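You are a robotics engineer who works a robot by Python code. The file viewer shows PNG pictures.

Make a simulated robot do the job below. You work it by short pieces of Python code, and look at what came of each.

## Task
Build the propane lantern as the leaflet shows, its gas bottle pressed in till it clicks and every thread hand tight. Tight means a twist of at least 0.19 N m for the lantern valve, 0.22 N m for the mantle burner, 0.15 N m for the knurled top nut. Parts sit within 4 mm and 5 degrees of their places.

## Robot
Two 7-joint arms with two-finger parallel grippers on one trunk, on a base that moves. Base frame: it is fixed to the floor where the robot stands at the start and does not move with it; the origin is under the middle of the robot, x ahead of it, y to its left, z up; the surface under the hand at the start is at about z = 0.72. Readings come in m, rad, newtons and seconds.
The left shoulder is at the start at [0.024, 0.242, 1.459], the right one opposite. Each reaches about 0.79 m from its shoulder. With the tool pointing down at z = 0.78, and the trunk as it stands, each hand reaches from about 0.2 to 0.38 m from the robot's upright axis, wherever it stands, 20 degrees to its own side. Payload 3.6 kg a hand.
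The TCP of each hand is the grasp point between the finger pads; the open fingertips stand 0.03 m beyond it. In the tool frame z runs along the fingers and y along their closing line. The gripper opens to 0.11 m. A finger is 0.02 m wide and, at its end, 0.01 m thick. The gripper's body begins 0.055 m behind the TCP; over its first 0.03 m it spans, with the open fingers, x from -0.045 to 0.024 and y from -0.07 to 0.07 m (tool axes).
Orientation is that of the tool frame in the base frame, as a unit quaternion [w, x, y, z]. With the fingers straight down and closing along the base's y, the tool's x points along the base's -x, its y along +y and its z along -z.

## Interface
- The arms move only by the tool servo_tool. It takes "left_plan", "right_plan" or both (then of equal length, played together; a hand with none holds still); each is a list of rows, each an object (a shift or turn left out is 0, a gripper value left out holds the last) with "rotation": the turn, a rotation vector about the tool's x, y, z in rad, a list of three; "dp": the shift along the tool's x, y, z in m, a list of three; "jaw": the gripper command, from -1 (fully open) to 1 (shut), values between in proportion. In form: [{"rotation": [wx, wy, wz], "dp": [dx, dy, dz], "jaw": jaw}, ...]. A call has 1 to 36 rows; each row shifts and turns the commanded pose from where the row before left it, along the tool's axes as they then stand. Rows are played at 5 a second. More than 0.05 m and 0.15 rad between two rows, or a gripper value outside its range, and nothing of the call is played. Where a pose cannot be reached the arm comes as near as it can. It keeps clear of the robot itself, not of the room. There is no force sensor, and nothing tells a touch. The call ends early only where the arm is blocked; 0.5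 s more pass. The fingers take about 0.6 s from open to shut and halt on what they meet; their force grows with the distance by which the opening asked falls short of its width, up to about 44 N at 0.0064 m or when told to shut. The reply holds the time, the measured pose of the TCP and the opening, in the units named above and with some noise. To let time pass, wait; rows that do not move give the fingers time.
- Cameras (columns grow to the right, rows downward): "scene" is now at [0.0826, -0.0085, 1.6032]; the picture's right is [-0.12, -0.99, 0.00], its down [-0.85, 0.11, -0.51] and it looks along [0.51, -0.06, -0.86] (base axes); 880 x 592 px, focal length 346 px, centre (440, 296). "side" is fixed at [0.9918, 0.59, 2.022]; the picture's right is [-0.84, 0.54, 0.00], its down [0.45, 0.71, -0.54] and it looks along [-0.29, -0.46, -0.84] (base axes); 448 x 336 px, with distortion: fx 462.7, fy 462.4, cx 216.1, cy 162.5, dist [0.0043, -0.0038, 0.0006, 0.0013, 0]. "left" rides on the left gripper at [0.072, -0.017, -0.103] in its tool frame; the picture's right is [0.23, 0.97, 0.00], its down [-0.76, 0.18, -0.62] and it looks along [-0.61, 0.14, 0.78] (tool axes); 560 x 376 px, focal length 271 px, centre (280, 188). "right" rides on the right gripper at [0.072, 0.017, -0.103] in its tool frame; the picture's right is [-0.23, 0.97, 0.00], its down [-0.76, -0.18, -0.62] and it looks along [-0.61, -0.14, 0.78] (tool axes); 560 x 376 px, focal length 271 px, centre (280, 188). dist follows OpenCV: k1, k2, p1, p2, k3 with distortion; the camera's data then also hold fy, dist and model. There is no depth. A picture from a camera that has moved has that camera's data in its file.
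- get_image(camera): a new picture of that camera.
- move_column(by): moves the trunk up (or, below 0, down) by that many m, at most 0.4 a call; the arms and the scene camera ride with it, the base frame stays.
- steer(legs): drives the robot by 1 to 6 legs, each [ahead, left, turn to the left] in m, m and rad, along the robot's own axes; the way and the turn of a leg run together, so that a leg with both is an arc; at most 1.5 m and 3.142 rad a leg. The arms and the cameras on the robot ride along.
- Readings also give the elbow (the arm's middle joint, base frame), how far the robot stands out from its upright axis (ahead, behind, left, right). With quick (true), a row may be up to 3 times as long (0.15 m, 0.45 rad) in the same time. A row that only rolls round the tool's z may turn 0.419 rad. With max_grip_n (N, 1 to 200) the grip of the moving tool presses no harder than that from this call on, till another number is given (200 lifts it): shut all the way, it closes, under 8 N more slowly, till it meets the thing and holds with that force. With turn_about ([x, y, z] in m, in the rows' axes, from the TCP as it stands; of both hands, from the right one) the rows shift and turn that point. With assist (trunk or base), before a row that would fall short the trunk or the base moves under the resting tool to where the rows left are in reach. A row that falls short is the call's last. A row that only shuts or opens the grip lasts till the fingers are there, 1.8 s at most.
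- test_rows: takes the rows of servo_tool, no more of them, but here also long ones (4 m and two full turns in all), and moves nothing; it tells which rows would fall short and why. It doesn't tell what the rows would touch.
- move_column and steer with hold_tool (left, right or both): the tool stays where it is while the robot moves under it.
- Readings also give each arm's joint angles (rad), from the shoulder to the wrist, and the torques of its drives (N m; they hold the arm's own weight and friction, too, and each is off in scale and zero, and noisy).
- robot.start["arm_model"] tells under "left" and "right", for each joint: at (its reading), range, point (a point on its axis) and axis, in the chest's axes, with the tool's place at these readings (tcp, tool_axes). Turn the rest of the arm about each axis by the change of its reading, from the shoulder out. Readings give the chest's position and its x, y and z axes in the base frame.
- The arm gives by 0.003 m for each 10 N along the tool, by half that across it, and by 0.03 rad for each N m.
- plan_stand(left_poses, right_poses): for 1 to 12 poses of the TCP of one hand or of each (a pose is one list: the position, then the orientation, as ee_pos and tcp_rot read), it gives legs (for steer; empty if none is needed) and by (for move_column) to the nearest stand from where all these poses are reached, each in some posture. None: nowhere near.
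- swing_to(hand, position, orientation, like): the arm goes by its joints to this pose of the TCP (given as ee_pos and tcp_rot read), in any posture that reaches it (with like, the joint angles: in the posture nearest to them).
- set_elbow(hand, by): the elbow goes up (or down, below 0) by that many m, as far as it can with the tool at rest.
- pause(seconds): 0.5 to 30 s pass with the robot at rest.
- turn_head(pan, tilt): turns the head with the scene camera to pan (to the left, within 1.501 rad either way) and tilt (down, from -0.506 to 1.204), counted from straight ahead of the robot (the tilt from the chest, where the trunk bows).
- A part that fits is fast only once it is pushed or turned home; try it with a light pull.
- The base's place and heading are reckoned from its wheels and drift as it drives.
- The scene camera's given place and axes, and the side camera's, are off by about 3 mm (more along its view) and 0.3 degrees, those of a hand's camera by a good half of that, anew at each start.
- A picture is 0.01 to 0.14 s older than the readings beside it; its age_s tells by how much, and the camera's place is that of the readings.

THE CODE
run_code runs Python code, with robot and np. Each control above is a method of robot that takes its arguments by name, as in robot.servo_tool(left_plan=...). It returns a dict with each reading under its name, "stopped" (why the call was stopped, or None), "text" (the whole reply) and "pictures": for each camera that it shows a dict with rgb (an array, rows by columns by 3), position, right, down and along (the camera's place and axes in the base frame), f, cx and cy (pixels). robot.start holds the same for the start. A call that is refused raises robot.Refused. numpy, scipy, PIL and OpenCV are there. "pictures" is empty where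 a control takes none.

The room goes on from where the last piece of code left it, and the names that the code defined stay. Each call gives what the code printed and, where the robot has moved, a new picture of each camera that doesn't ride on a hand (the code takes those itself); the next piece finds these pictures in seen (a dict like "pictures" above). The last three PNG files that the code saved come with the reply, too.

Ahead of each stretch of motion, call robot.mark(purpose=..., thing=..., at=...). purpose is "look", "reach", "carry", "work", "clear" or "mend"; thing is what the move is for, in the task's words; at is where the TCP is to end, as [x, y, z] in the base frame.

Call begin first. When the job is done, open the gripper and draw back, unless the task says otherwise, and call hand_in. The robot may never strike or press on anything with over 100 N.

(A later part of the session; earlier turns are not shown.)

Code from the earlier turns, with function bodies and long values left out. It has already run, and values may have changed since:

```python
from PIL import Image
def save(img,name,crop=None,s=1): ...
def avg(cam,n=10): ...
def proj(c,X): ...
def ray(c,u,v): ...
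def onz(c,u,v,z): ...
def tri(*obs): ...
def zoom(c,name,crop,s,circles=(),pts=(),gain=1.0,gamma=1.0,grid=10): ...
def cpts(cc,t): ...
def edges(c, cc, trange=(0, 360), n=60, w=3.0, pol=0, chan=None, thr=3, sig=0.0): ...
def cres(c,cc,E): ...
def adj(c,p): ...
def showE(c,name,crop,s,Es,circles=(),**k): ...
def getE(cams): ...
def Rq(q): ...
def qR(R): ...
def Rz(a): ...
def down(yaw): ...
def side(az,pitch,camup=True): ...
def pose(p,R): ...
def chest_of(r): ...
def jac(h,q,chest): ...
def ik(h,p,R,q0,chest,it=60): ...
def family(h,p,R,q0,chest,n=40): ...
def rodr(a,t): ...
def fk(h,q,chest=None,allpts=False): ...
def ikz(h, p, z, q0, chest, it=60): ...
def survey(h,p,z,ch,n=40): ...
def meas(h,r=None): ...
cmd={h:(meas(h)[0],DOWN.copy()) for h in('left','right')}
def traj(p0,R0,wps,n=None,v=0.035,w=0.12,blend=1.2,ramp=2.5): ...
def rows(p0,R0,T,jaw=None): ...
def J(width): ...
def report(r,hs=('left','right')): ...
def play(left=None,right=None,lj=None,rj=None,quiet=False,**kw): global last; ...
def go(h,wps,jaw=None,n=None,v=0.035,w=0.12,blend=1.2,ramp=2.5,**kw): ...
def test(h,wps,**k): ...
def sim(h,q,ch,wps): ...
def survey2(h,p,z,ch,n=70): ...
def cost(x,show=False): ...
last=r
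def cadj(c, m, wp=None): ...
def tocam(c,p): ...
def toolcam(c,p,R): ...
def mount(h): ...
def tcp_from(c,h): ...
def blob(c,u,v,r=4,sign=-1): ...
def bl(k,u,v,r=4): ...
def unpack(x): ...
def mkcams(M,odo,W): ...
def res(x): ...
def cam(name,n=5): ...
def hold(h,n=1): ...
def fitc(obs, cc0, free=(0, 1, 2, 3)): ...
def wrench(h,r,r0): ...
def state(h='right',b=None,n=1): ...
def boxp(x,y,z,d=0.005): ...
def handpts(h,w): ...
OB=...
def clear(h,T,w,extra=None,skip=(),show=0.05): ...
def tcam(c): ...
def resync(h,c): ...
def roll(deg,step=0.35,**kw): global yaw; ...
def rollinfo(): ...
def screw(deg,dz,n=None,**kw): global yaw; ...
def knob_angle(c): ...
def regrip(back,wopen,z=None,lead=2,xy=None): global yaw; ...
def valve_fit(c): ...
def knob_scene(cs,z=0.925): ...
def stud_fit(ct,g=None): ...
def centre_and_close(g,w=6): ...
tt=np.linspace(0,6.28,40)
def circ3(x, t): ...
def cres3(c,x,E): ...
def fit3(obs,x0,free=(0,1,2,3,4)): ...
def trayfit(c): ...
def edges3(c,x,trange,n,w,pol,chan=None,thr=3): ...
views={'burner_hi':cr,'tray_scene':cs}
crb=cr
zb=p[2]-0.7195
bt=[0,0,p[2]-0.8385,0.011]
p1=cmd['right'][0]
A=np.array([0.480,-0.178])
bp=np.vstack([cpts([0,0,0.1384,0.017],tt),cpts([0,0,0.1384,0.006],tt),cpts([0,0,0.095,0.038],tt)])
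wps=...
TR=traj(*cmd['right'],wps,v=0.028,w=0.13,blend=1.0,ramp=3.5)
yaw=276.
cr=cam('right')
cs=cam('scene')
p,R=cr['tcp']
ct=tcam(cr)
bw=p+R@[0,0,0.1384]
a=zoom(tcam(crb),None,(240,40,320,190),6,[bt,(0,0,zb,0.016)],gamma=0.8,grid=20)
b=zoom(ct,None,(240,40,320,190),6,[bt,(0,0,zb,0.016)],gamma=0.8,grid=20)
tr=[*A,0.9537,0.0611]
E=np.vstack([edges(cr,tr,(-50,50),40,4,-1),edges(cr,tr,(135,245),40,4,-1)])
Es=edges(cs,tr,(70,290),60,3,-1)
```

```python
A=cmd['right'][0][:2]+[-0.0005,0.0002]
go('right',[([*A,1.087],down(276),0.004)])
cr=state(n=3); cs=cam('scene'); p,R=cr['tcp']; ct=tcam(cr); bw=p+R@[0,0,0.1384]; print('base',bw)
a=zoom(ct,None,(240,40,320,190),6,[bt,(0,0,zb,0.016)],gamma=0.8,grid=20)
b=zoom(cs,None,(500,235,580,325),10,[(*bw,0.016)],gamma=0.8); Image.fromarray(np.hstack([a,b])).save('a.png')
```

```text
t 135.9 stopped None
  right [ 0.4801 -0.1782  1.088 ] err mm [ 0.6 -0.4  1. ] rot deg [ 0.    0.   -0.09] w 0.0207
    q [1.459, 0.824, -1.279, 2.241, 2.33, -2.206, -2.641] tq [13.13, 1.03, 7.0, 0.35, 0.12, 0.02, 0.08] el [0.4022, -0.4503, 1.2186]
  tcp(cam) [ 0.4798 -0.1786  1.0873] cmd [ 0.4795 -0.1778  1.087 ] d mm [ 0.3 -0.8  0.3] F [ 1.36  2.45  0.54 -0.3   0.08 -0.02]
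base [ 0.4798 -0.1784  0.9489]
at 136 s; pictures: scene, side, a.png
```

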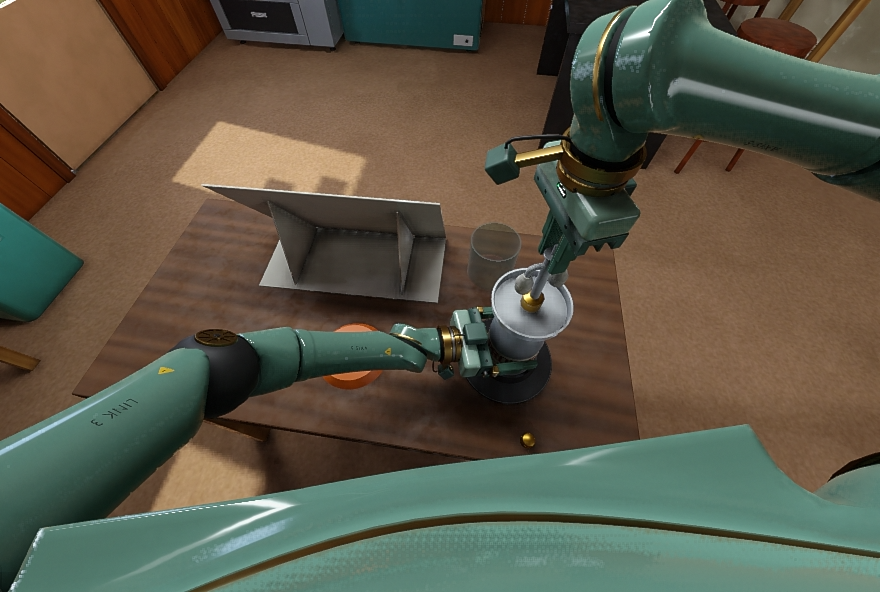

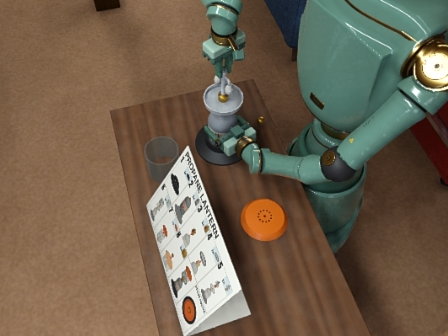

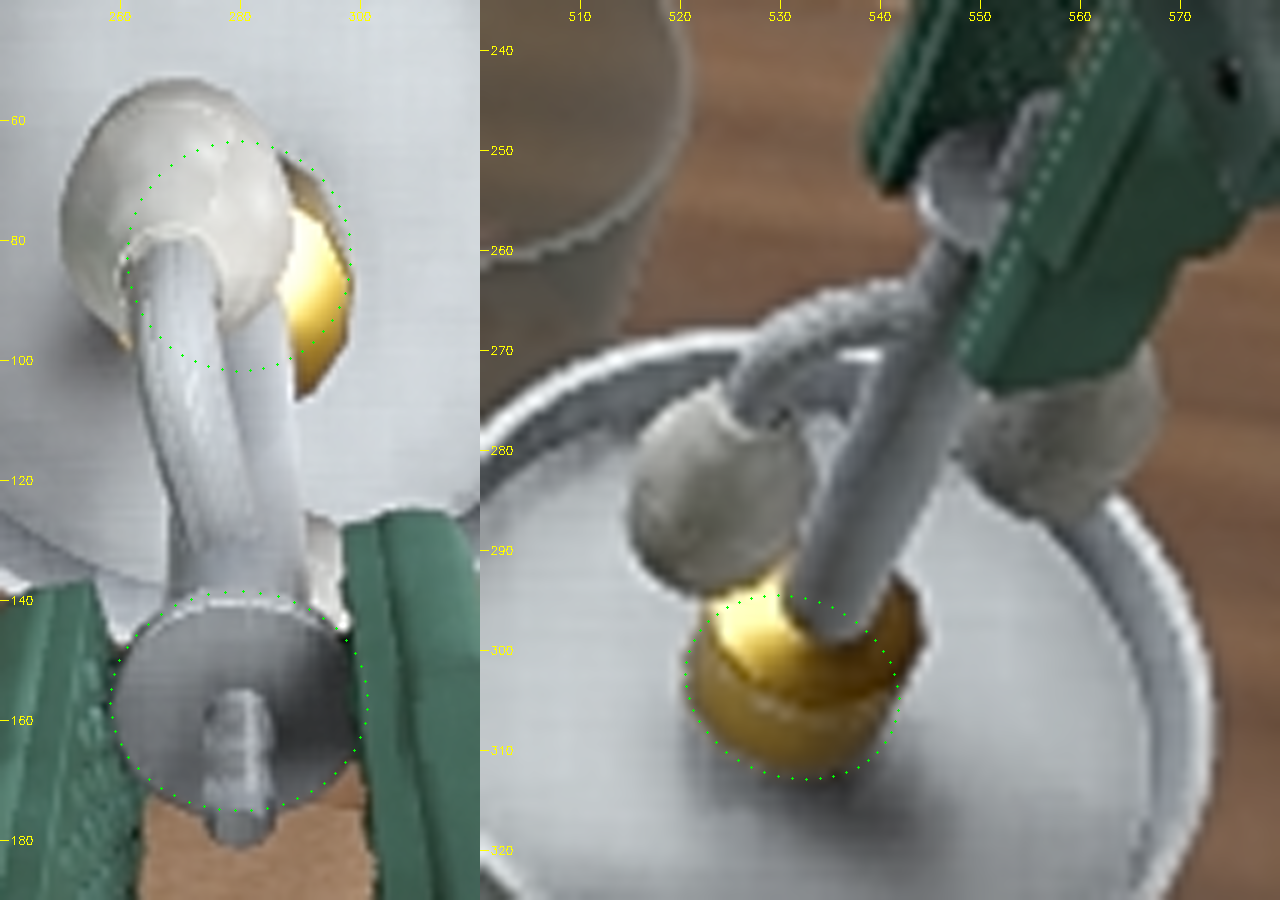

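```python
robot.mark(purpose='work',thing='mantle burner (screw on hand tight)',at=[0.4798,-0.1784,1.08])
go('right',[([*A,1.0812],down(276),0.003)])
cr=state(n=2)
```

```text
t 136.8 stopped None
  right [ 0.4806 -0.1787  1.0844] err mm [ 1.1 -0.9  3.2] rot deg [0. 0. 0.] w 0.0207
    q [1.452, 0.824, -1.278, 2.239, 2.323, -2.203, -2.648] tq [9.79, 1.38, 4.3, -0.18, -0.38, -0.39, 0.04] el [0.4, -0.4522, 1.2173]
  tcp(cam) [ 0.4792 -0.1788  1.0848] cmd [ 0.4795 -0.1778  1.0812] d mm [-0.3 -1.   3.6] F [-0.54  2.94 12.19 -0.23  0.21 -0.06]
at 137 s; pictures: scene, side
```

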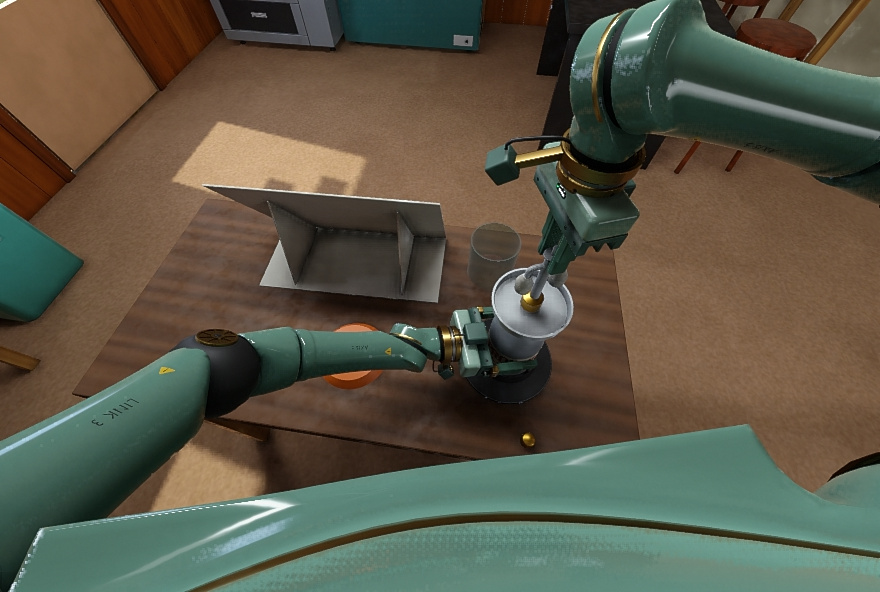

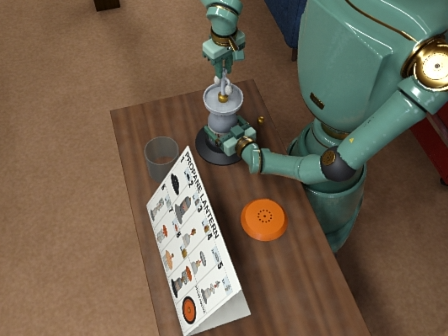

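```python
roll(315,step=0.33); turned=315; rollinfo(); cr=state(n=2); ct=tcam(cr)
zoom(ct,'a.png',(240,40,320,190),5,[bt,(0,0,zb,0.016)],gamma=0.8,grid=20)
```

```text
t 141.1 stopped None
  right [ 0.4806 -0.1776  1.0843] err mm [1.1 0.2 3.1] rot deg [ 0.08  0.22 -0.15] w 0.0207
    q [2.264, 0.712, -2.21, 2.234, 2.196, -1.346, 2.386] tq [12.35, -1.99, 4.79, -1.87, -0.23, -0.19, 0.1] el [0.387, -0.4263, 1.3867]
  yaw -39.0 lag deg -0.15 tq7 0.1 q7 2.386
  tcp(cam) [ 0.481  -0.1778  1.0841] cmd [ 0.4795 -0.1778  1.0812] d mm [1.5 0.  2.9] F [-7.56 -3.23  7.64  0.83 -1.07  0.01]
at 141 s; pictures: scene, side, a.png
```

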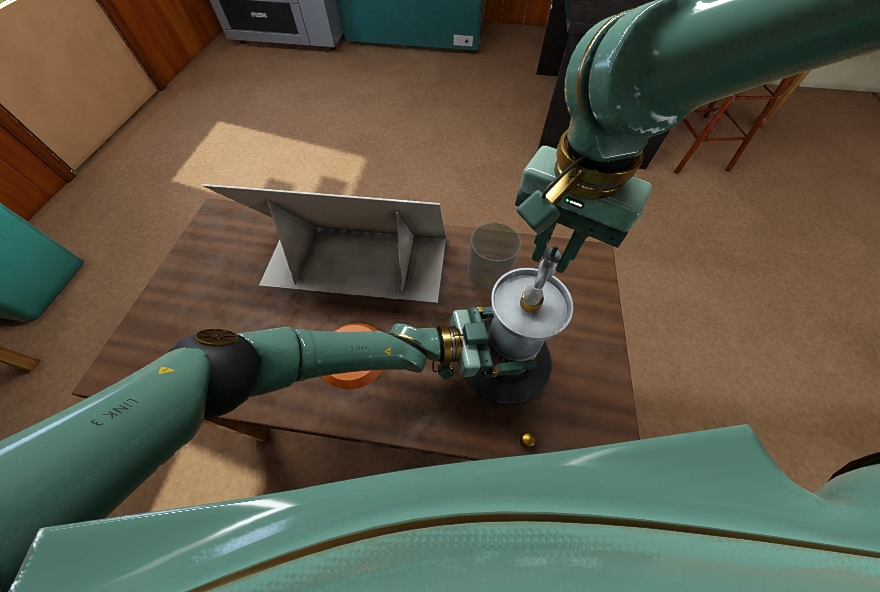

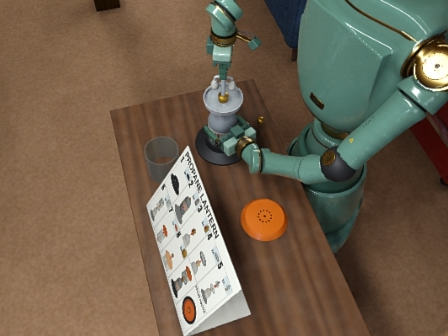

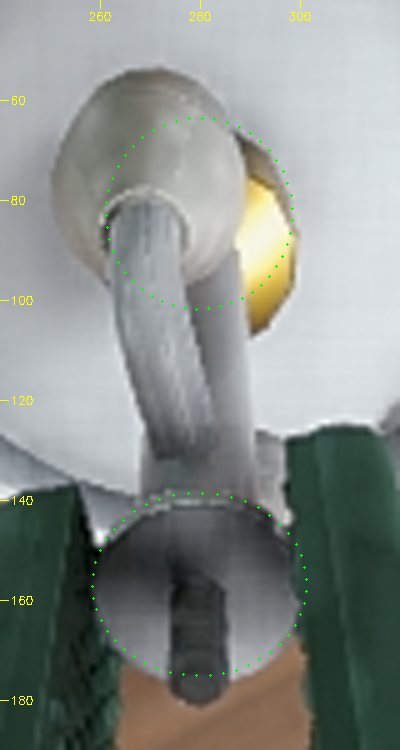

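```python
roll(26,step=0.3,quiet=True); turned+=26; rollinfo(); print([l for l in last['text'].split('\n') if 'allow' in l])
regrip(325,0.05,z=1.0835,lead=2,xy=[0.4798,-0.178])
report(last,['right']); print([l for l in last['text'].split('\n') if 'allow' in l])
cr=cam('right',3); cs=cam('scene'); ct=tcam(cr); p,R=cr['tcp']; print(p)
g=np.array([0,0,0.0194,0.011]); E=edges(ct,g,(0,360),60,5,0); f=fitc([(ct,E)],g,[0,1]); print(f)
a=zoom(ct,None,(220,40,340,190),6,[bt,(0,0,zb,0.016)],gamma=0.8,grid=20)
b=zoom(cs,None,(500,235,580,325),10,[(0.4805,-0.1785,0.945,0.016),(0.4805,-0.1785,1.064,0.011)],gamma=0.8); Image.fromarray(np.hstack([a,b])).save('a.png')
```

```text
yaw -65.0 lag deg 0.0 tq7 0.11 q7 2.786
["right joints allow a turn about the tool's z of: [0.349, -6.283]"]
t 145.7 stopped None
  right [ 0.4805 -0.1776  1.0847] err mm [0.7 0.4 1.2] rot deg [-0.13  0.34  0.34] w 0.0499
    q [1.499, 0.826, -1.333, 2.232, 2.309, -2.154, -2.402] tq [12.45, 0.29, 6.6, 0.4, -0.01, 0.08, 0.09] el [0.401, -0.452, 1.2237]
["right joints allow a turn about the tool's z of: [6.109, -1.047]"]
[ 0.4807 -0.1783  1.0855]
(array([-0.0003, -0.0008,  0.0194,  0.011 ]), 0.51, 59)
at 146 s; pictures: scene, side, a.png
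```

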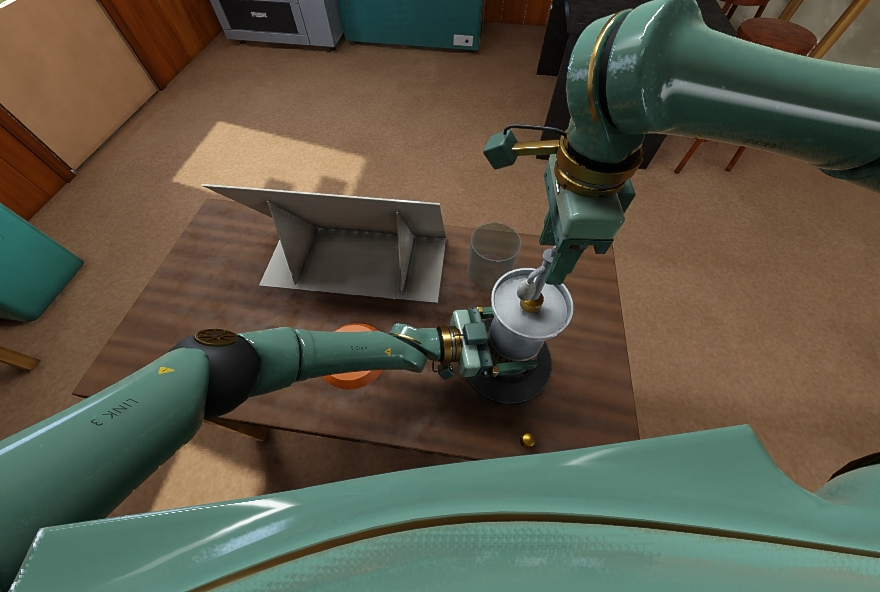

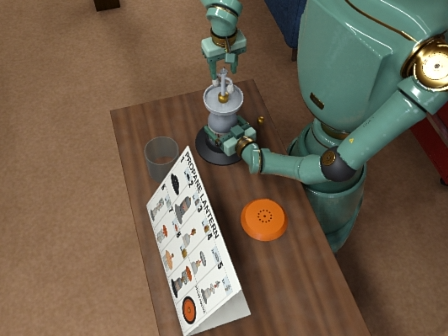

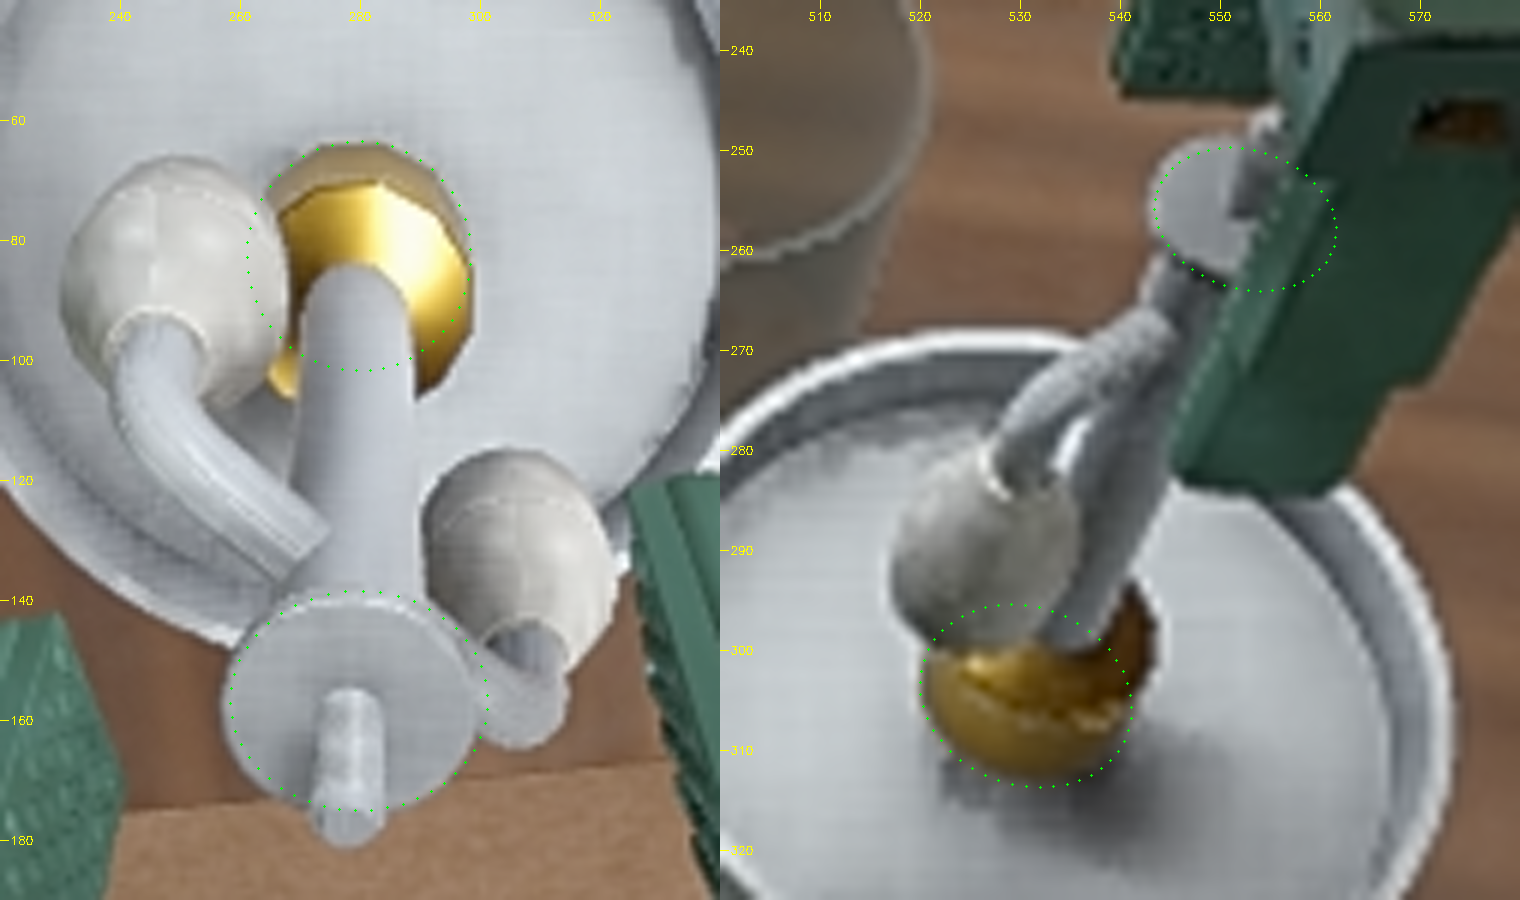

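```python
views['b1']=cr; views['b1s']=cs
roll(-22,step=0.4,quiet=True)
p1,R1_=cmd['right']; p1=p1+[-0.0004,0,-0.001]
play(right=[(p1,R1_)],rj={0:1},quiet=True); c0=cam('right',3); print(c0['tcp'][0],last['right_gripper_width'],last['right_joint angles'])
def stroke(deg,dz,step=0.33):
    global yaw
    a=np.radians(deg); n=int(np.ceil(a/step+0.8)); vel=np.ones(n); vel[0]=vel[-1]=0.6
    p,R=cmd['right']; p=p+[0,0,dz]; T=[(p,R)]+[(p,R@Rz(a*u)) for u in np.cumsum(vel)/vel.sum()]; yaw-=deg
    return play(right=T,quiet=True)
stroke(345,-0.0018); turned+=345; rollinfo(); c1=state(n=3); print(last['right_joint angles'],last['right_joint torques'])
def trayz(c):
    ct=tcam(c); g=[0,0,c['tcp'][0][2]-0.954,0.0611]
    E=np.vstack([edges(ct,g,(45,125),40,4,-1),edges(ct,g,(235,315),40,4,-1)]); return fitc([(ct,E)],g,[0,1,2])
for c_ in(views['b_over'],views['b1'],c0,c1): print(c_['tcp'][0],trayz(c_))
a=zoom(tcam(c0),None,(220,40,340,190),5,[bt,(0,0,zb,0.016)],gamma=0.8,grid=20); b=zoom(tcam(c1),None,(220,40,340,190),5,[bt,(0,0,zb,0.016)],gamma=0.8,grid=20); Image.fromarray(np.hstack([a,b])).save('a.png')
```

```text
[ 0.4806 -0.178   1.0842] 0.021 [1.438, 0.817, -1.267, 2.236, 2.328, -2.225, -2.742]
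  yaw -63.0 lag deg -0.09 tq7 0.09 q7 2.773
  tcp(cam) [ 0.4816 -0.1778  1.0822] cmd [ 0.4794 -0.178   1.0807] d mm [2.2 0.2 1.5] F [-6.04 -4.99  6.51  0.61 -1.08 -0.  ]
[2.307, 0.684, -2.269, 2.241, 2.187, -1.281, 2.773] [12.05, -1.82, 5.88, -1.34, 0.16, 0.3, 0.09]
[ 0.4809 -0.1788  1.106 ] (array([-0.0006, -0.0012,  0.1519,  0.0611]), 0.09, 80)
[ 0.4807 -0.1783  1.0855] (array([-0.0008, -0.0007,  0.1307,  0.0611]), 0.08, 80)
[ 0.4806 -0.178   1.0842] (array([-0.0001, -0.0006,  0.1298,  0.0611]), 0.06, 80)
[ 0.4816 -0.1778  1.0822] (array([-0.0007, -0.0009,  0.1281,  0.0611]), 0.07, 80)
at 152 s; pictures: scene, side, a.png
```

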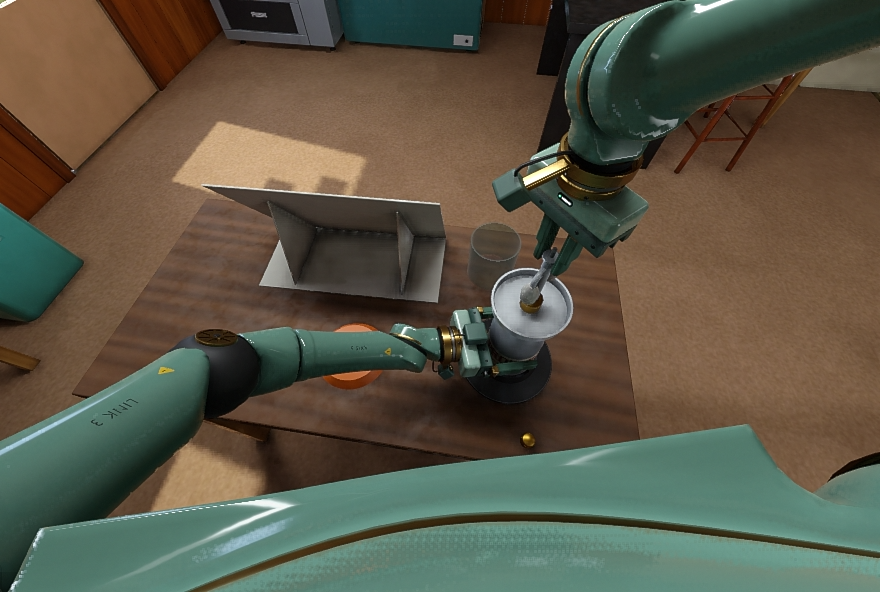

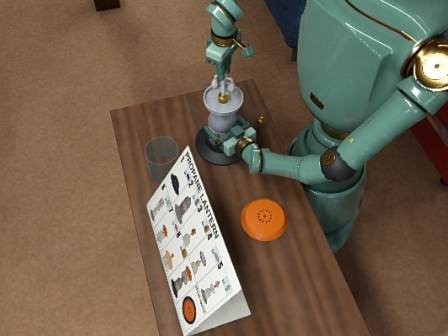

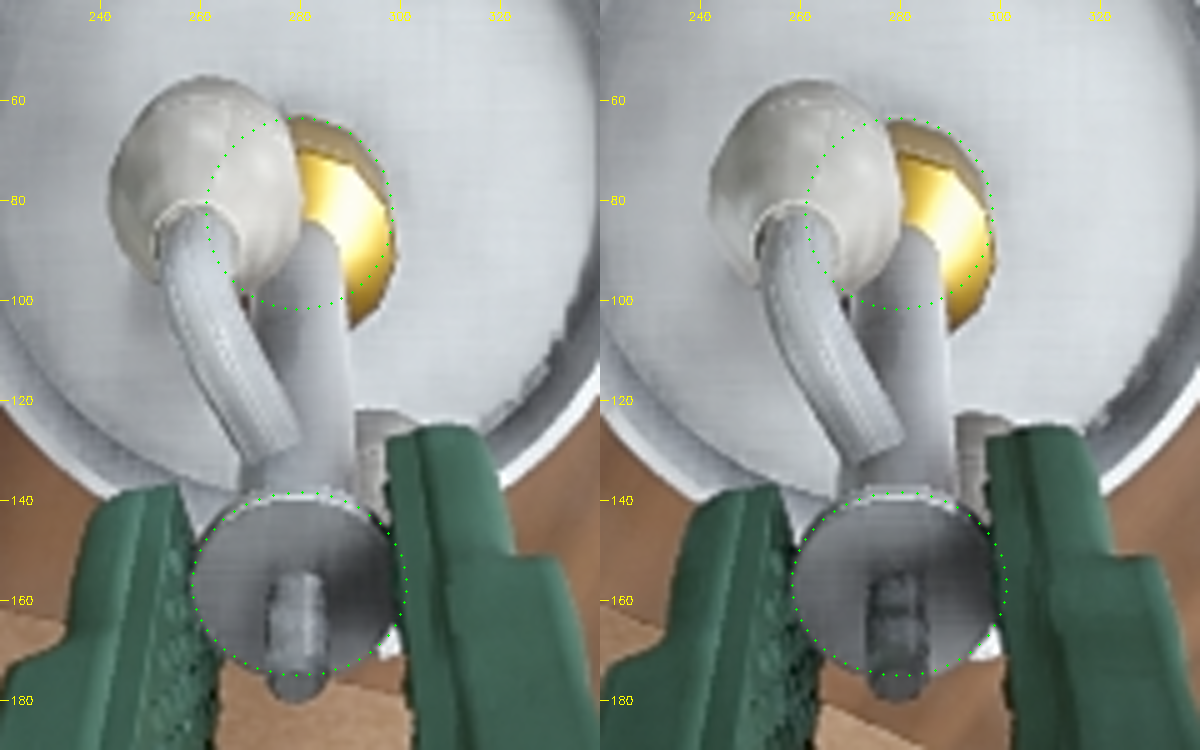

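```python
regrip(345,0.05,z=1.0812,lead=2,xy=[0.4797,-0.178])
play(right=hold('right'),rj={0:1},quiet=True); c0=cam('right',3); print(c0['tcp'][0],last['right_gripper_width'],last['right_joint angles'],last['right_joint torques'][6])
stroke(345,-0.0018); turned+=345; rollinfo(); c1=state(n=3); print(last['right_joint angles'],last['right_joint torques'])
for c_ in(c0,c1): print(c_['tcp'][0],trayz(c_))
a=zoom(tcam(c0),None,(220,40,340,190),5,[bt,(0,0,zb,0.016)],gamma=0.8,grid=20); b=zoom(tcam(c1),None,(220,40,340,190),5,[bt,(0,0,zb,0.016)],gamma=0.8,grid=20); Image.fromarray(np.hstack([a,b])).save('a.png')
```

```text
[ 0.4805 -0.1792  1.0826] 0.0208 [1.431, 0.819, -1.267, 2.234, 2.323, -2.222, -2.749] 0.0
  yaw -63.0 lag deg -0.09 tq7 0.12 q7 2.77
  tcp(cam) [ 0.4809 -0.1794  1.0801] cmd [ 0.4797 -0.178   1.0794] d mm [ 1.2 -1.4  0.7] F [-7.22 -3.85  5.59  0.63 -0.93  0.03]
[2.306, 0.684, -2.269, 2.236, 2.19, -1.285, 2.77] [12.92, -1.69, 5.8, -1.91, -0.21, 0.11, 0.12]
[ 0.4805 -0.1792  1.0826] (array([-0.    , -0.0004,  0.1279,  0.0611]), 0.07, 80)
[ 0.4809 -0.1794  1.0801] (array([-0.0001, -0.0008,  0.1262,  0.0611]), 0.08, 80)
at 161 s; pictures: scene, side, a.png
```

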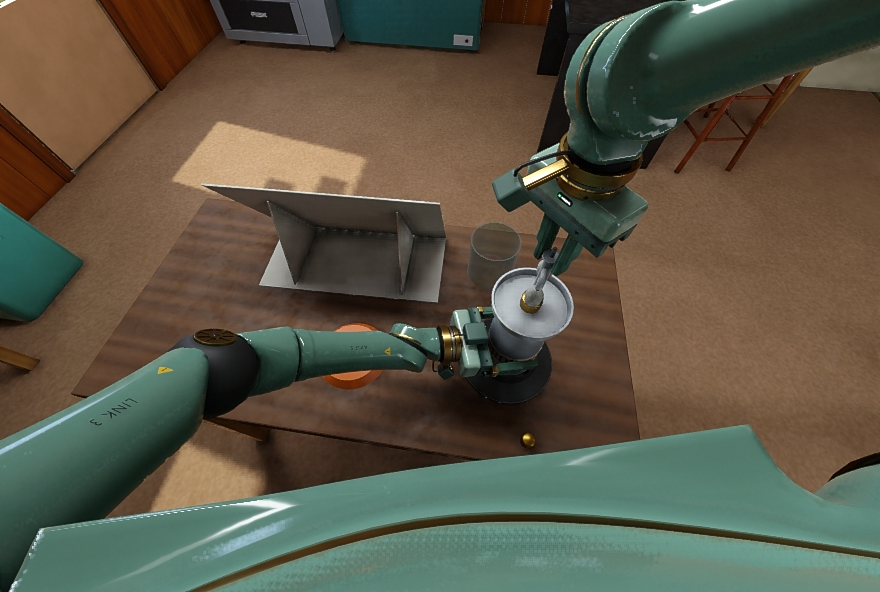

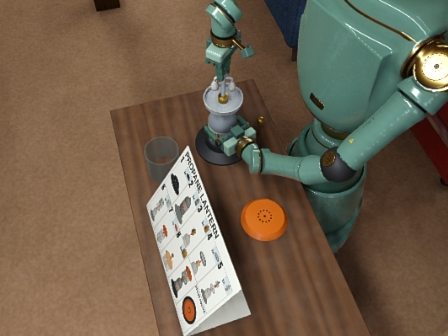

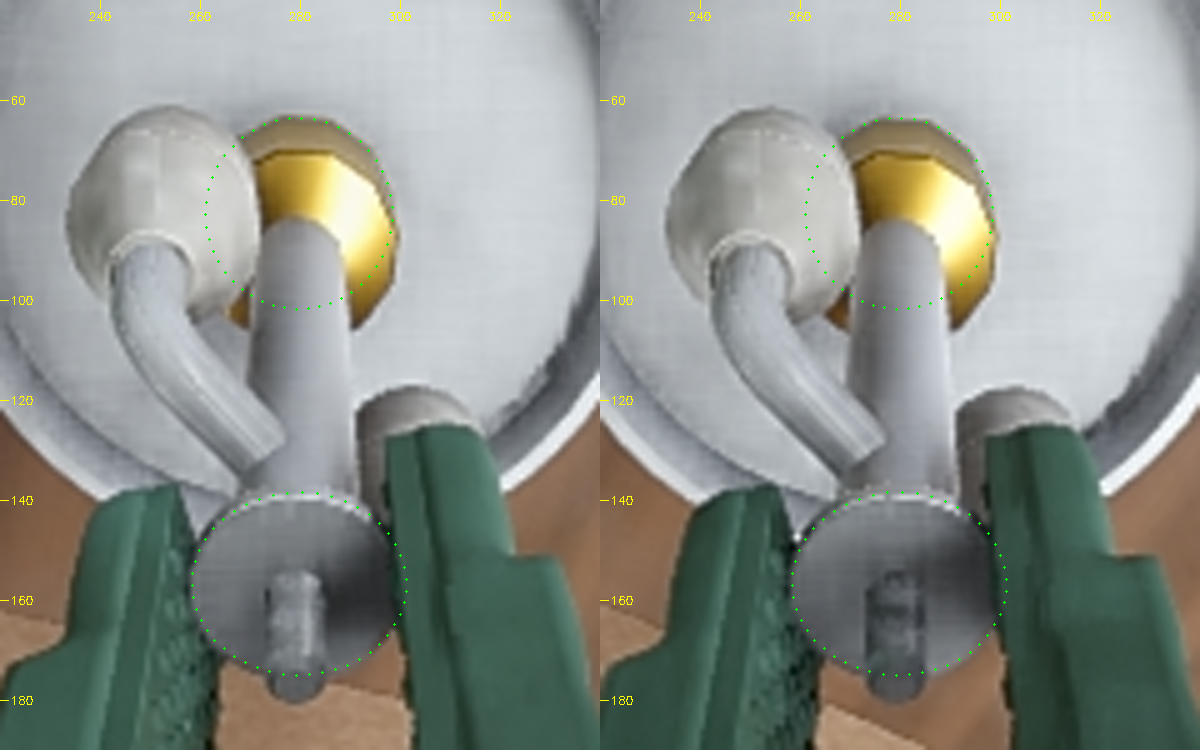

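```python
regrip(180,0.05,z=1.0792,lead=2,xy=[0.4799,-0.1782])
play(right=hold('right'),rj={0:1},quiet=True); c0=cam('right',3); print(c0['tcp'][0],last['right_gripper_width'],last['right_joint angles'],last['right_joint torques'][6])
stroke(85,-0.0005,step=0.25); turned+=85; rollinfo(); c1=state(n=3); print(last['right_joint angles'],last['right_joint torques'])
for c_ in(c0,c1): print(c_['tcp'][0],trayz(c_))
a=zoom(tcam(c0),None,(220,40,340,190),5,[bt,(0,0,zb,0.016)],gamma=0.8,grid=20); b=zoom(tcam(c1),None,(220,40,340,190),5,[bt,(0,0,zb,0.016)],gamma=0.8,grid=20); Image.fromarray(np.hstack([a,b])).save('a.png')
```

```text
[ 0.4822 -0.1793  1.0795] 0.0208 [1.852, 0.841, -1.745, 2.239, 2.199, -1.772, -0.113] 0.08
  yaw 32.0 lag deg 0.52 tq7 0.34 q7 1.257
  tcp(cam) [ 0.4805 -0.179   1.0784] cmd [ 0.4799 -0.1782  1.0787] d mm [ 0.6 -0.8 -0.3] F [-6.77 -3.31  1.31  0.77 -0.72  0.23]
[2.058, 0.794, -1.981, 2.238, 2.182, -1.562, 1.257] [13.97, -0.98, 6.9, -2.22, -0.41, -0.15, 0.34]
[ 0.4822 -0.1793  1.0795] (array([-0.0038,  0.0001,  0.1249,  0.0611]), 0.12, 74)
[ 0.4805 -0.179   1.0784] (array([-0.0018, -0.0003,  0.125 ,  0.0611]), 0.08, 80)
at 167 s; pictures: scene, side, a.png
```

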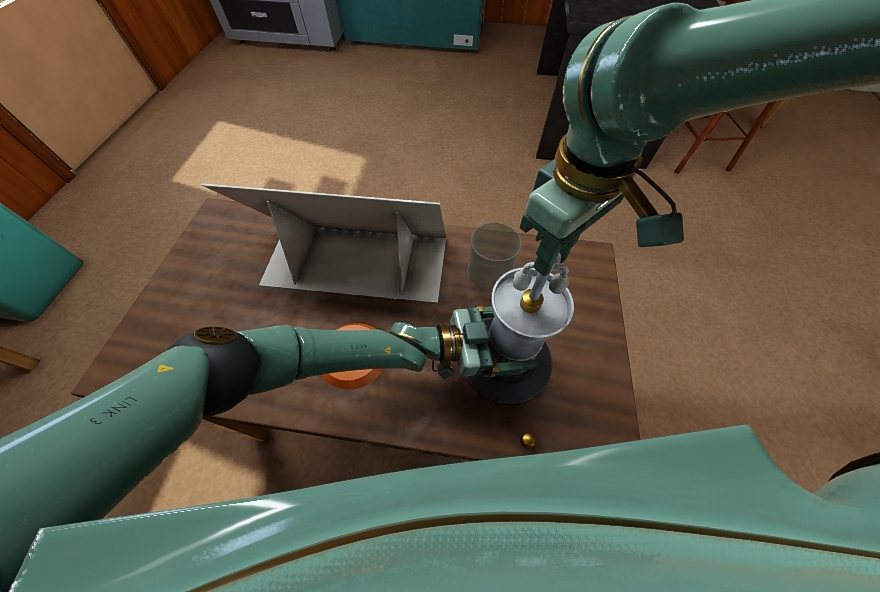

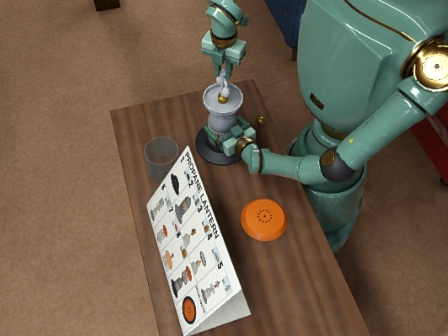

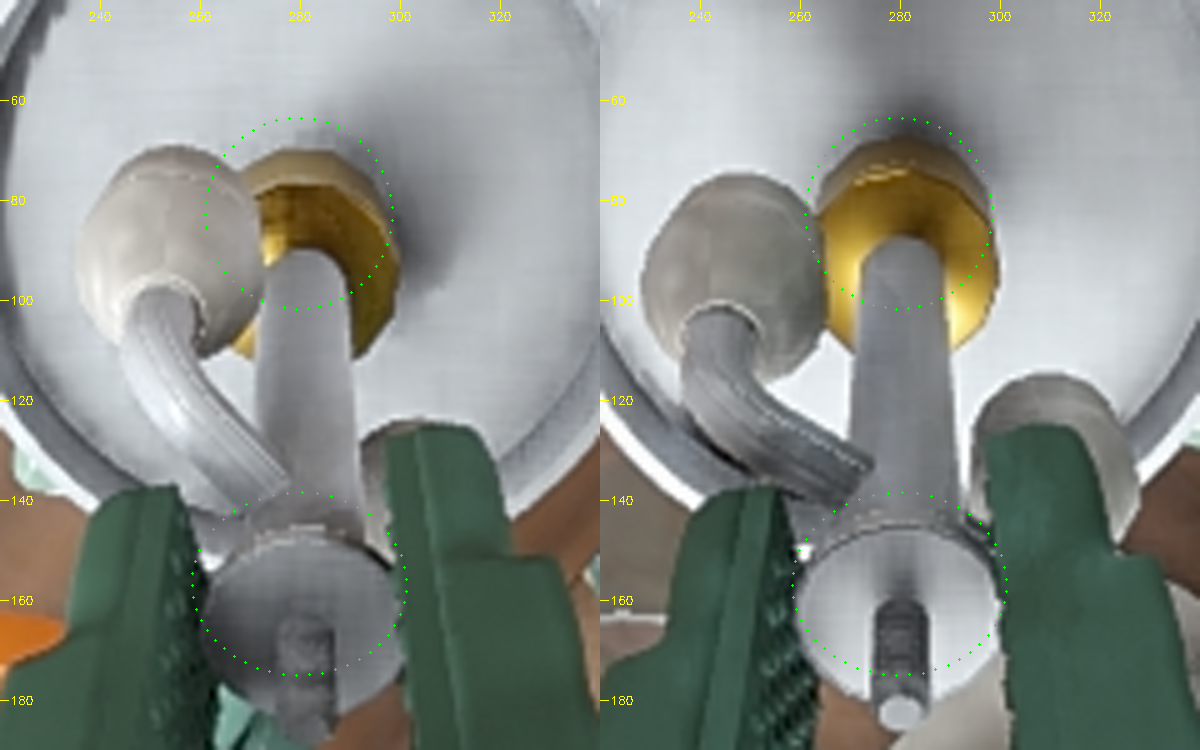

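```python
s0=cam('scene',4)
screw(25,0,n=4); c2=state(n=3); rollinfo(); print(last['right_joint torques'],last['left_joint torques'],last['right_gripper_width'])
s1=cam('scene',4)
a=zoom(tcam(c1),None,(220,40,340,190),4,gamma=0.8,grid=20); b=zoom(tcam(c2),None,(220,40,340,190),4,gamma=0.8,grid=20); Image.fromarray(np.hstack([a,b])).save('a.png')
a=zoom(s0,None,(505,250,580,320),9,gamma=0.8); b=zoom(s1,None,(505,250,580,320),9,gamma=0.8); Image.fromarray(np.hstack([a,b])).save('b.png')
```

```text
tcp(cam) [ 0.48   -0.1785  1.0785] cmd [ 0.4799 -0.1782  1.0787] d mm [ 0.1 -0.3 -0.2] F [-5.45 -1.53  4.63  0.53 -0.7   0.25]
  yaw 7.0 lag deg 0.68 tq7 0.36 q7 1.653
[12.4, -0.42, 5.96, -1.72, -0.21, -0.18, 0.36] [10.42, -2.85, 4.36, 3.57, 0.28, 0.75, 0.02] 0.0208
at 168 s; pictures: scene, side, a.png, b.png
```

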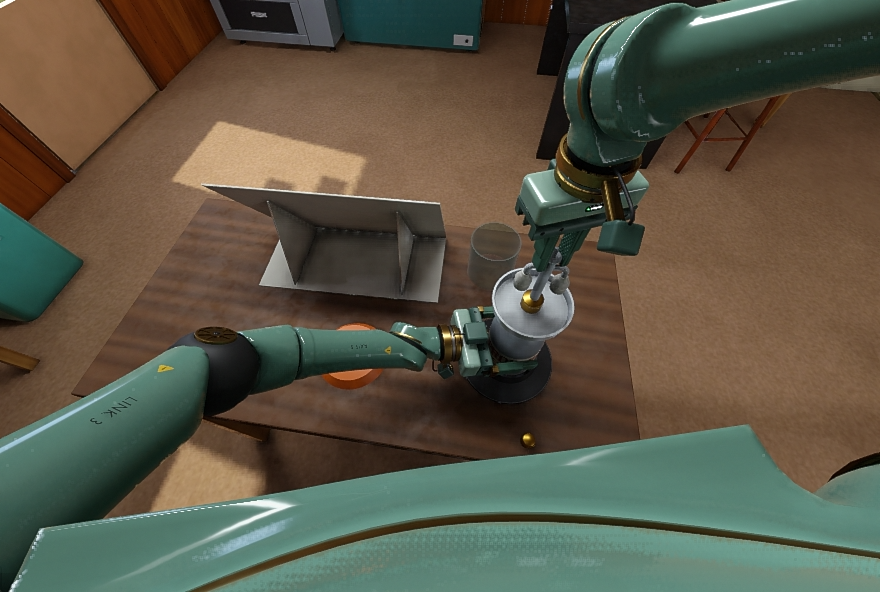

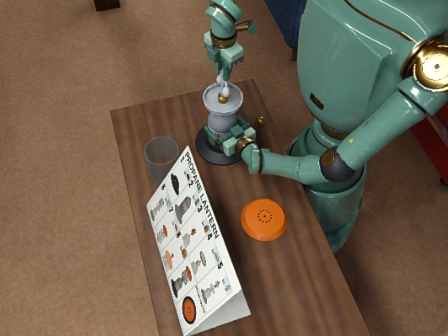

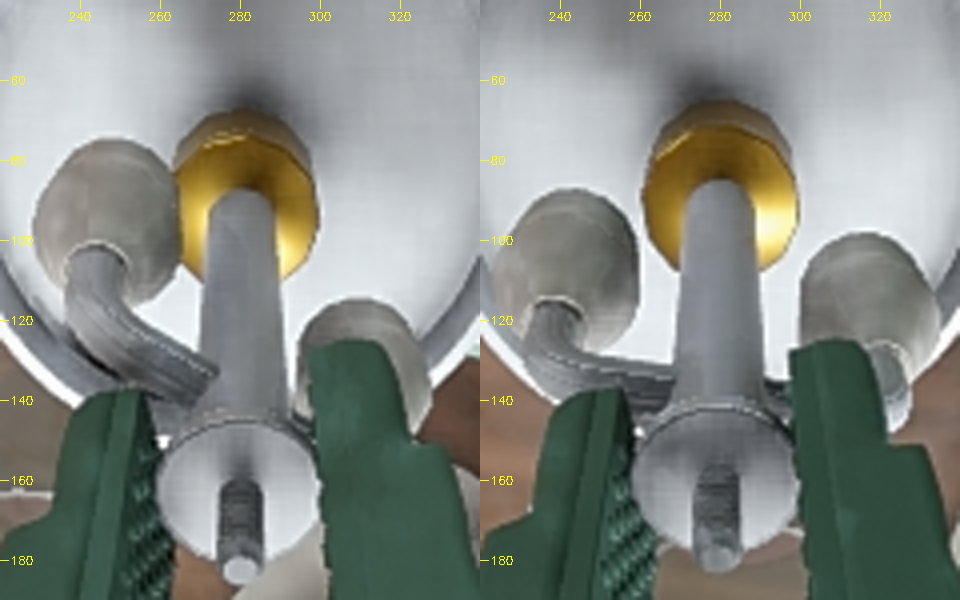

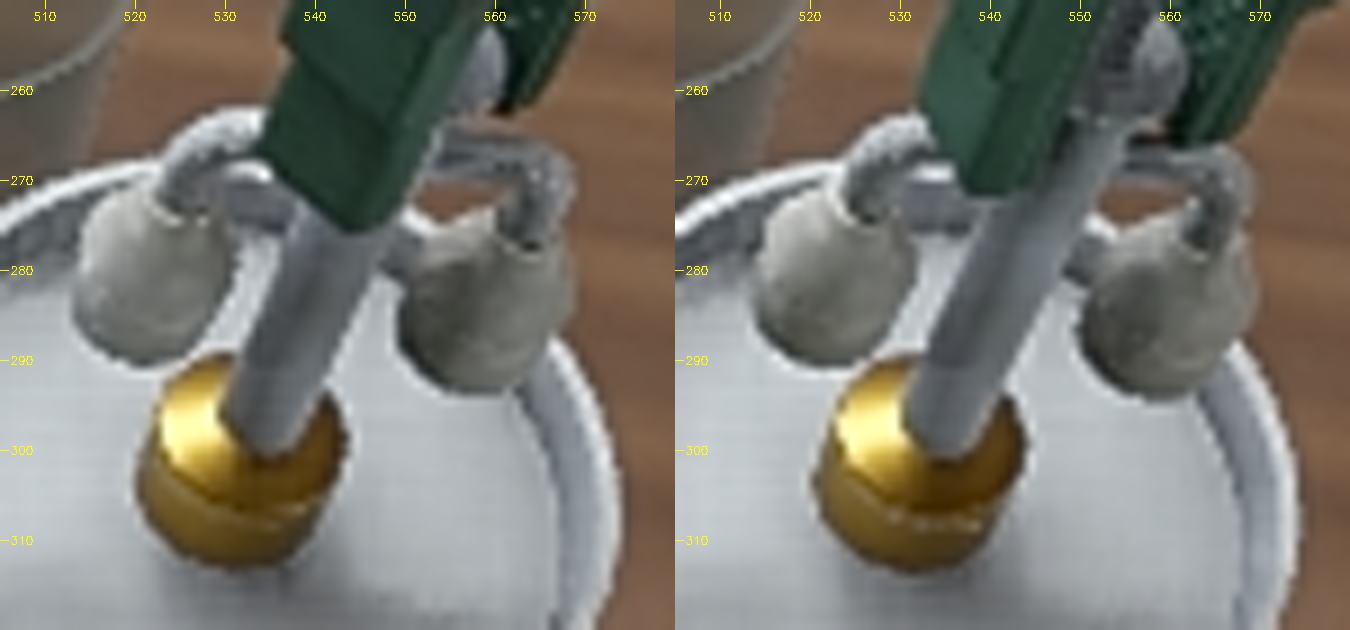

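```python
AX=np.array([0.4802,-0.1783])
OB['burner']=[(*AX,0.94,1.06,0.0115),(*AX,0.94,1.076,0.003),(AX[0],AX[1]+0.026,0.98,1.045,0.012),(AX[0],AX[1]-0.026,0.98,1.045,0.012)]
OB['lefthand']=[(0.48,-0.08,0.76,0.885,0.072),(0.535,-0.17,0.81,0.84,0.02),(0.425,-0.17,0.81,0.84,0.02)]
robot.mark(purpose='clear',thing='mantle burner',at=[0.48,-0.178,1.13])
play(right=hold('right'),rj=J(0.04),quiet=True)
GC=np.array([0.7008,-0.1888]); G_=GC+[-0.0525,0]
wps=[([*cmd['right'][0][:2],1.135],down(7)),([0.60,-0.21,1.11],down(55)),([G_[0],G_[1]-0.005,1.0],down(90)),([*G_,0.885],down(90))]
TR=traj(*cmd['right'],wps,v=0.032,w=0.14,blend=0.8)
T2=traj(*TR[-1],[([*G_,0.812],down(90))])
clear('right',TR+T2,0.04)
print(robot.test_rows(right_plan=rows(*cmd['right'],TR+T2))['text'])
q=sim('right',np.array(last['right_joint angles']),chest_of(last),wps+[([*G_,0.812],down(90)),([0.65,-0.22,1.05],down(140)),([0.60,-0.23,1.195],down(200)),([0.529,-0.196,1.195],down(250)),([0.529,-0.196,1.035],down(250))])
```

```text
right 24 rows; clearance {'burner': (0.0066, 0), 'tray': (0.0379, 21), 'glass': (-0.0317, 22), 'lefthand': (0.0357, 23)}
every row is in reach
   [ 0.48  -0.178  1.135] err 0.0 [ 2.27  0.78 -2.01  2.21  2.39 -1.6   1.64] [ 0.38 -0.44  1.38]
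   [ 0.6  -0.21  1.11] err 0.0 [ 1.95  0.74 -1.82  1.74  2.33 -1.79  0.56] [ 0.41 -0.43  1.32]
   [ 0.648 -0.194  1.   ] err 0.0 [ 1.62  0.6  -1.71  1.47  2.06 -1.69 -0.18] [ 0.44 -0.39  1.24]
   [ 0.648 -0.189  0.885] err 0.0 [ 1.39  0.51 -1.72  1.3   1.83 -1.47 -0.31] [ 0.45 -0.37  1.17]
   [ 0.648 -0.189  0.812] err 0.0 [ 1.25  0.42 -1.72  1.1   1.73 -1.33 -0.45] [ 0.44 -0.34  1.13]
   [ 0.65 -0.22  1.05] err 0.0 [ 1.65  0.67 -1.6   1.5   2.15 -1.86 -1.03] [ 0.43 -0.41  1.25]
   [ 0.6   -0.23   1.195] err 0.0 [ 1.87  0.76 -1.45  1.66  2.59 -2.29 -1.73] [ 0.41 -0.44  1.31]
   [ 0.529 -0.196  1.195] err 0.0 [ 1.78  0.78 -1.28  1.96  2.71 -2.41 -2.23] [ 0.41 -0.44  1.29]
   [ 0.529 -0.196  1.035] err 0.0 [ 1.24  0.79 -1.16  2.05  2.16 -2.25 -2.39] [ 0.39 -0.45  1.17]
at 169 s; pictures: scene, side
```

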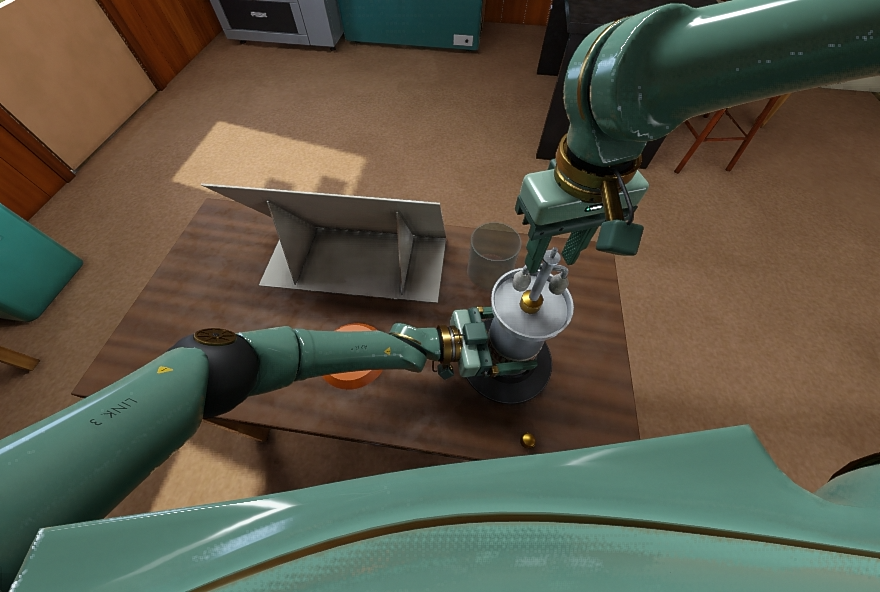

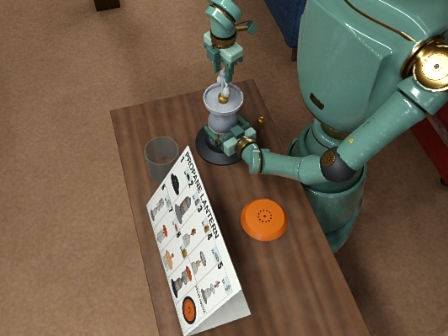

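```python
robot.mark(purpose='reach',thing='glass globe',at=[*[float(v) for v in G_],0.812])
play(right=TR)
cr=cam('right'); cs=cam('scene'); p,R=cr['tcp']; print(p,R[:,2])
def forearm(h,q=None,rad=0.05):
    q=np.array(last[h+'_joint angles']) if q is None else q
    P_,T_,pts,axs=fk(h,q,chest_of(last),True); X=np.vstack([np.linspace(pts[3],pts[4],8),np.linspace(pts[4],pts[5],15)]); out={}
    for n,cs_ in OB.items():
        d=min(np.hypot(np.maximum(np.hypot(X[:,0]-x,X[:,1]-y)-r,0),np.maximum(np.maximum(X[:,2]-z1,z0-X[:,2]),0)).min() for x,y,z0,z1,r in cs_)-rad
        if d<0.08: out[n]=round(float(d),3)
    return out
print(forearm('right'))
q,e=ik('right',np.r_[G_,0.812],down(90),last['right_joint angles'],chest_of(last)); print(q,forearm('right',q))
gl=[*GC,0.831,0.0543]; E=edges(cr,gl,(0,360),80,6,-1,None,2); f=fitc([(cr,E)],gl,[0,1,2,3]); print('glass outer',f,fitc([(cr,E)],gl,[0,1]))
showE(cr,'a.png',(40,20,360,260),4,[E],[gl,(*GC,0.7195,0.0543)],gamma=0.8,grid=20)
```

```text
t 173.2 stopped None
  right [ 0.6492 -0.1896  0.8854] err mm [ 0.9 -0.8  0.4] rot deg [-0.08  0.08  0.24] w 0.0399
    q [1.374, 0.51, -1.703, 1.295, 1.82, -1.478, -0.316] tq [17.48, 0.06, 6.92, 0.48, 0.09, -0.14, 0.04] el [0.4447, -0.368, 1.1709]
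[ 0.6501 -0.1904  0.8856] [-0.0033 -0.0047 -1.    ]
{'burner': 0.071}
[ 1.2393  0.4237 -1.6977  1.0958  1.7205 -1.3381 -0.4471] {'burner': 0.043, 'tray': 0.056}
glass outer (array([ 0.6942, -0.197 ,  0.8465,  0.0484]), 0.18, 72) (array([ 0.7011, -0.1892,  0.831 ,  0.0543]), 0.78, 72)
at 173 s; pictures: scene, side, a.png
```

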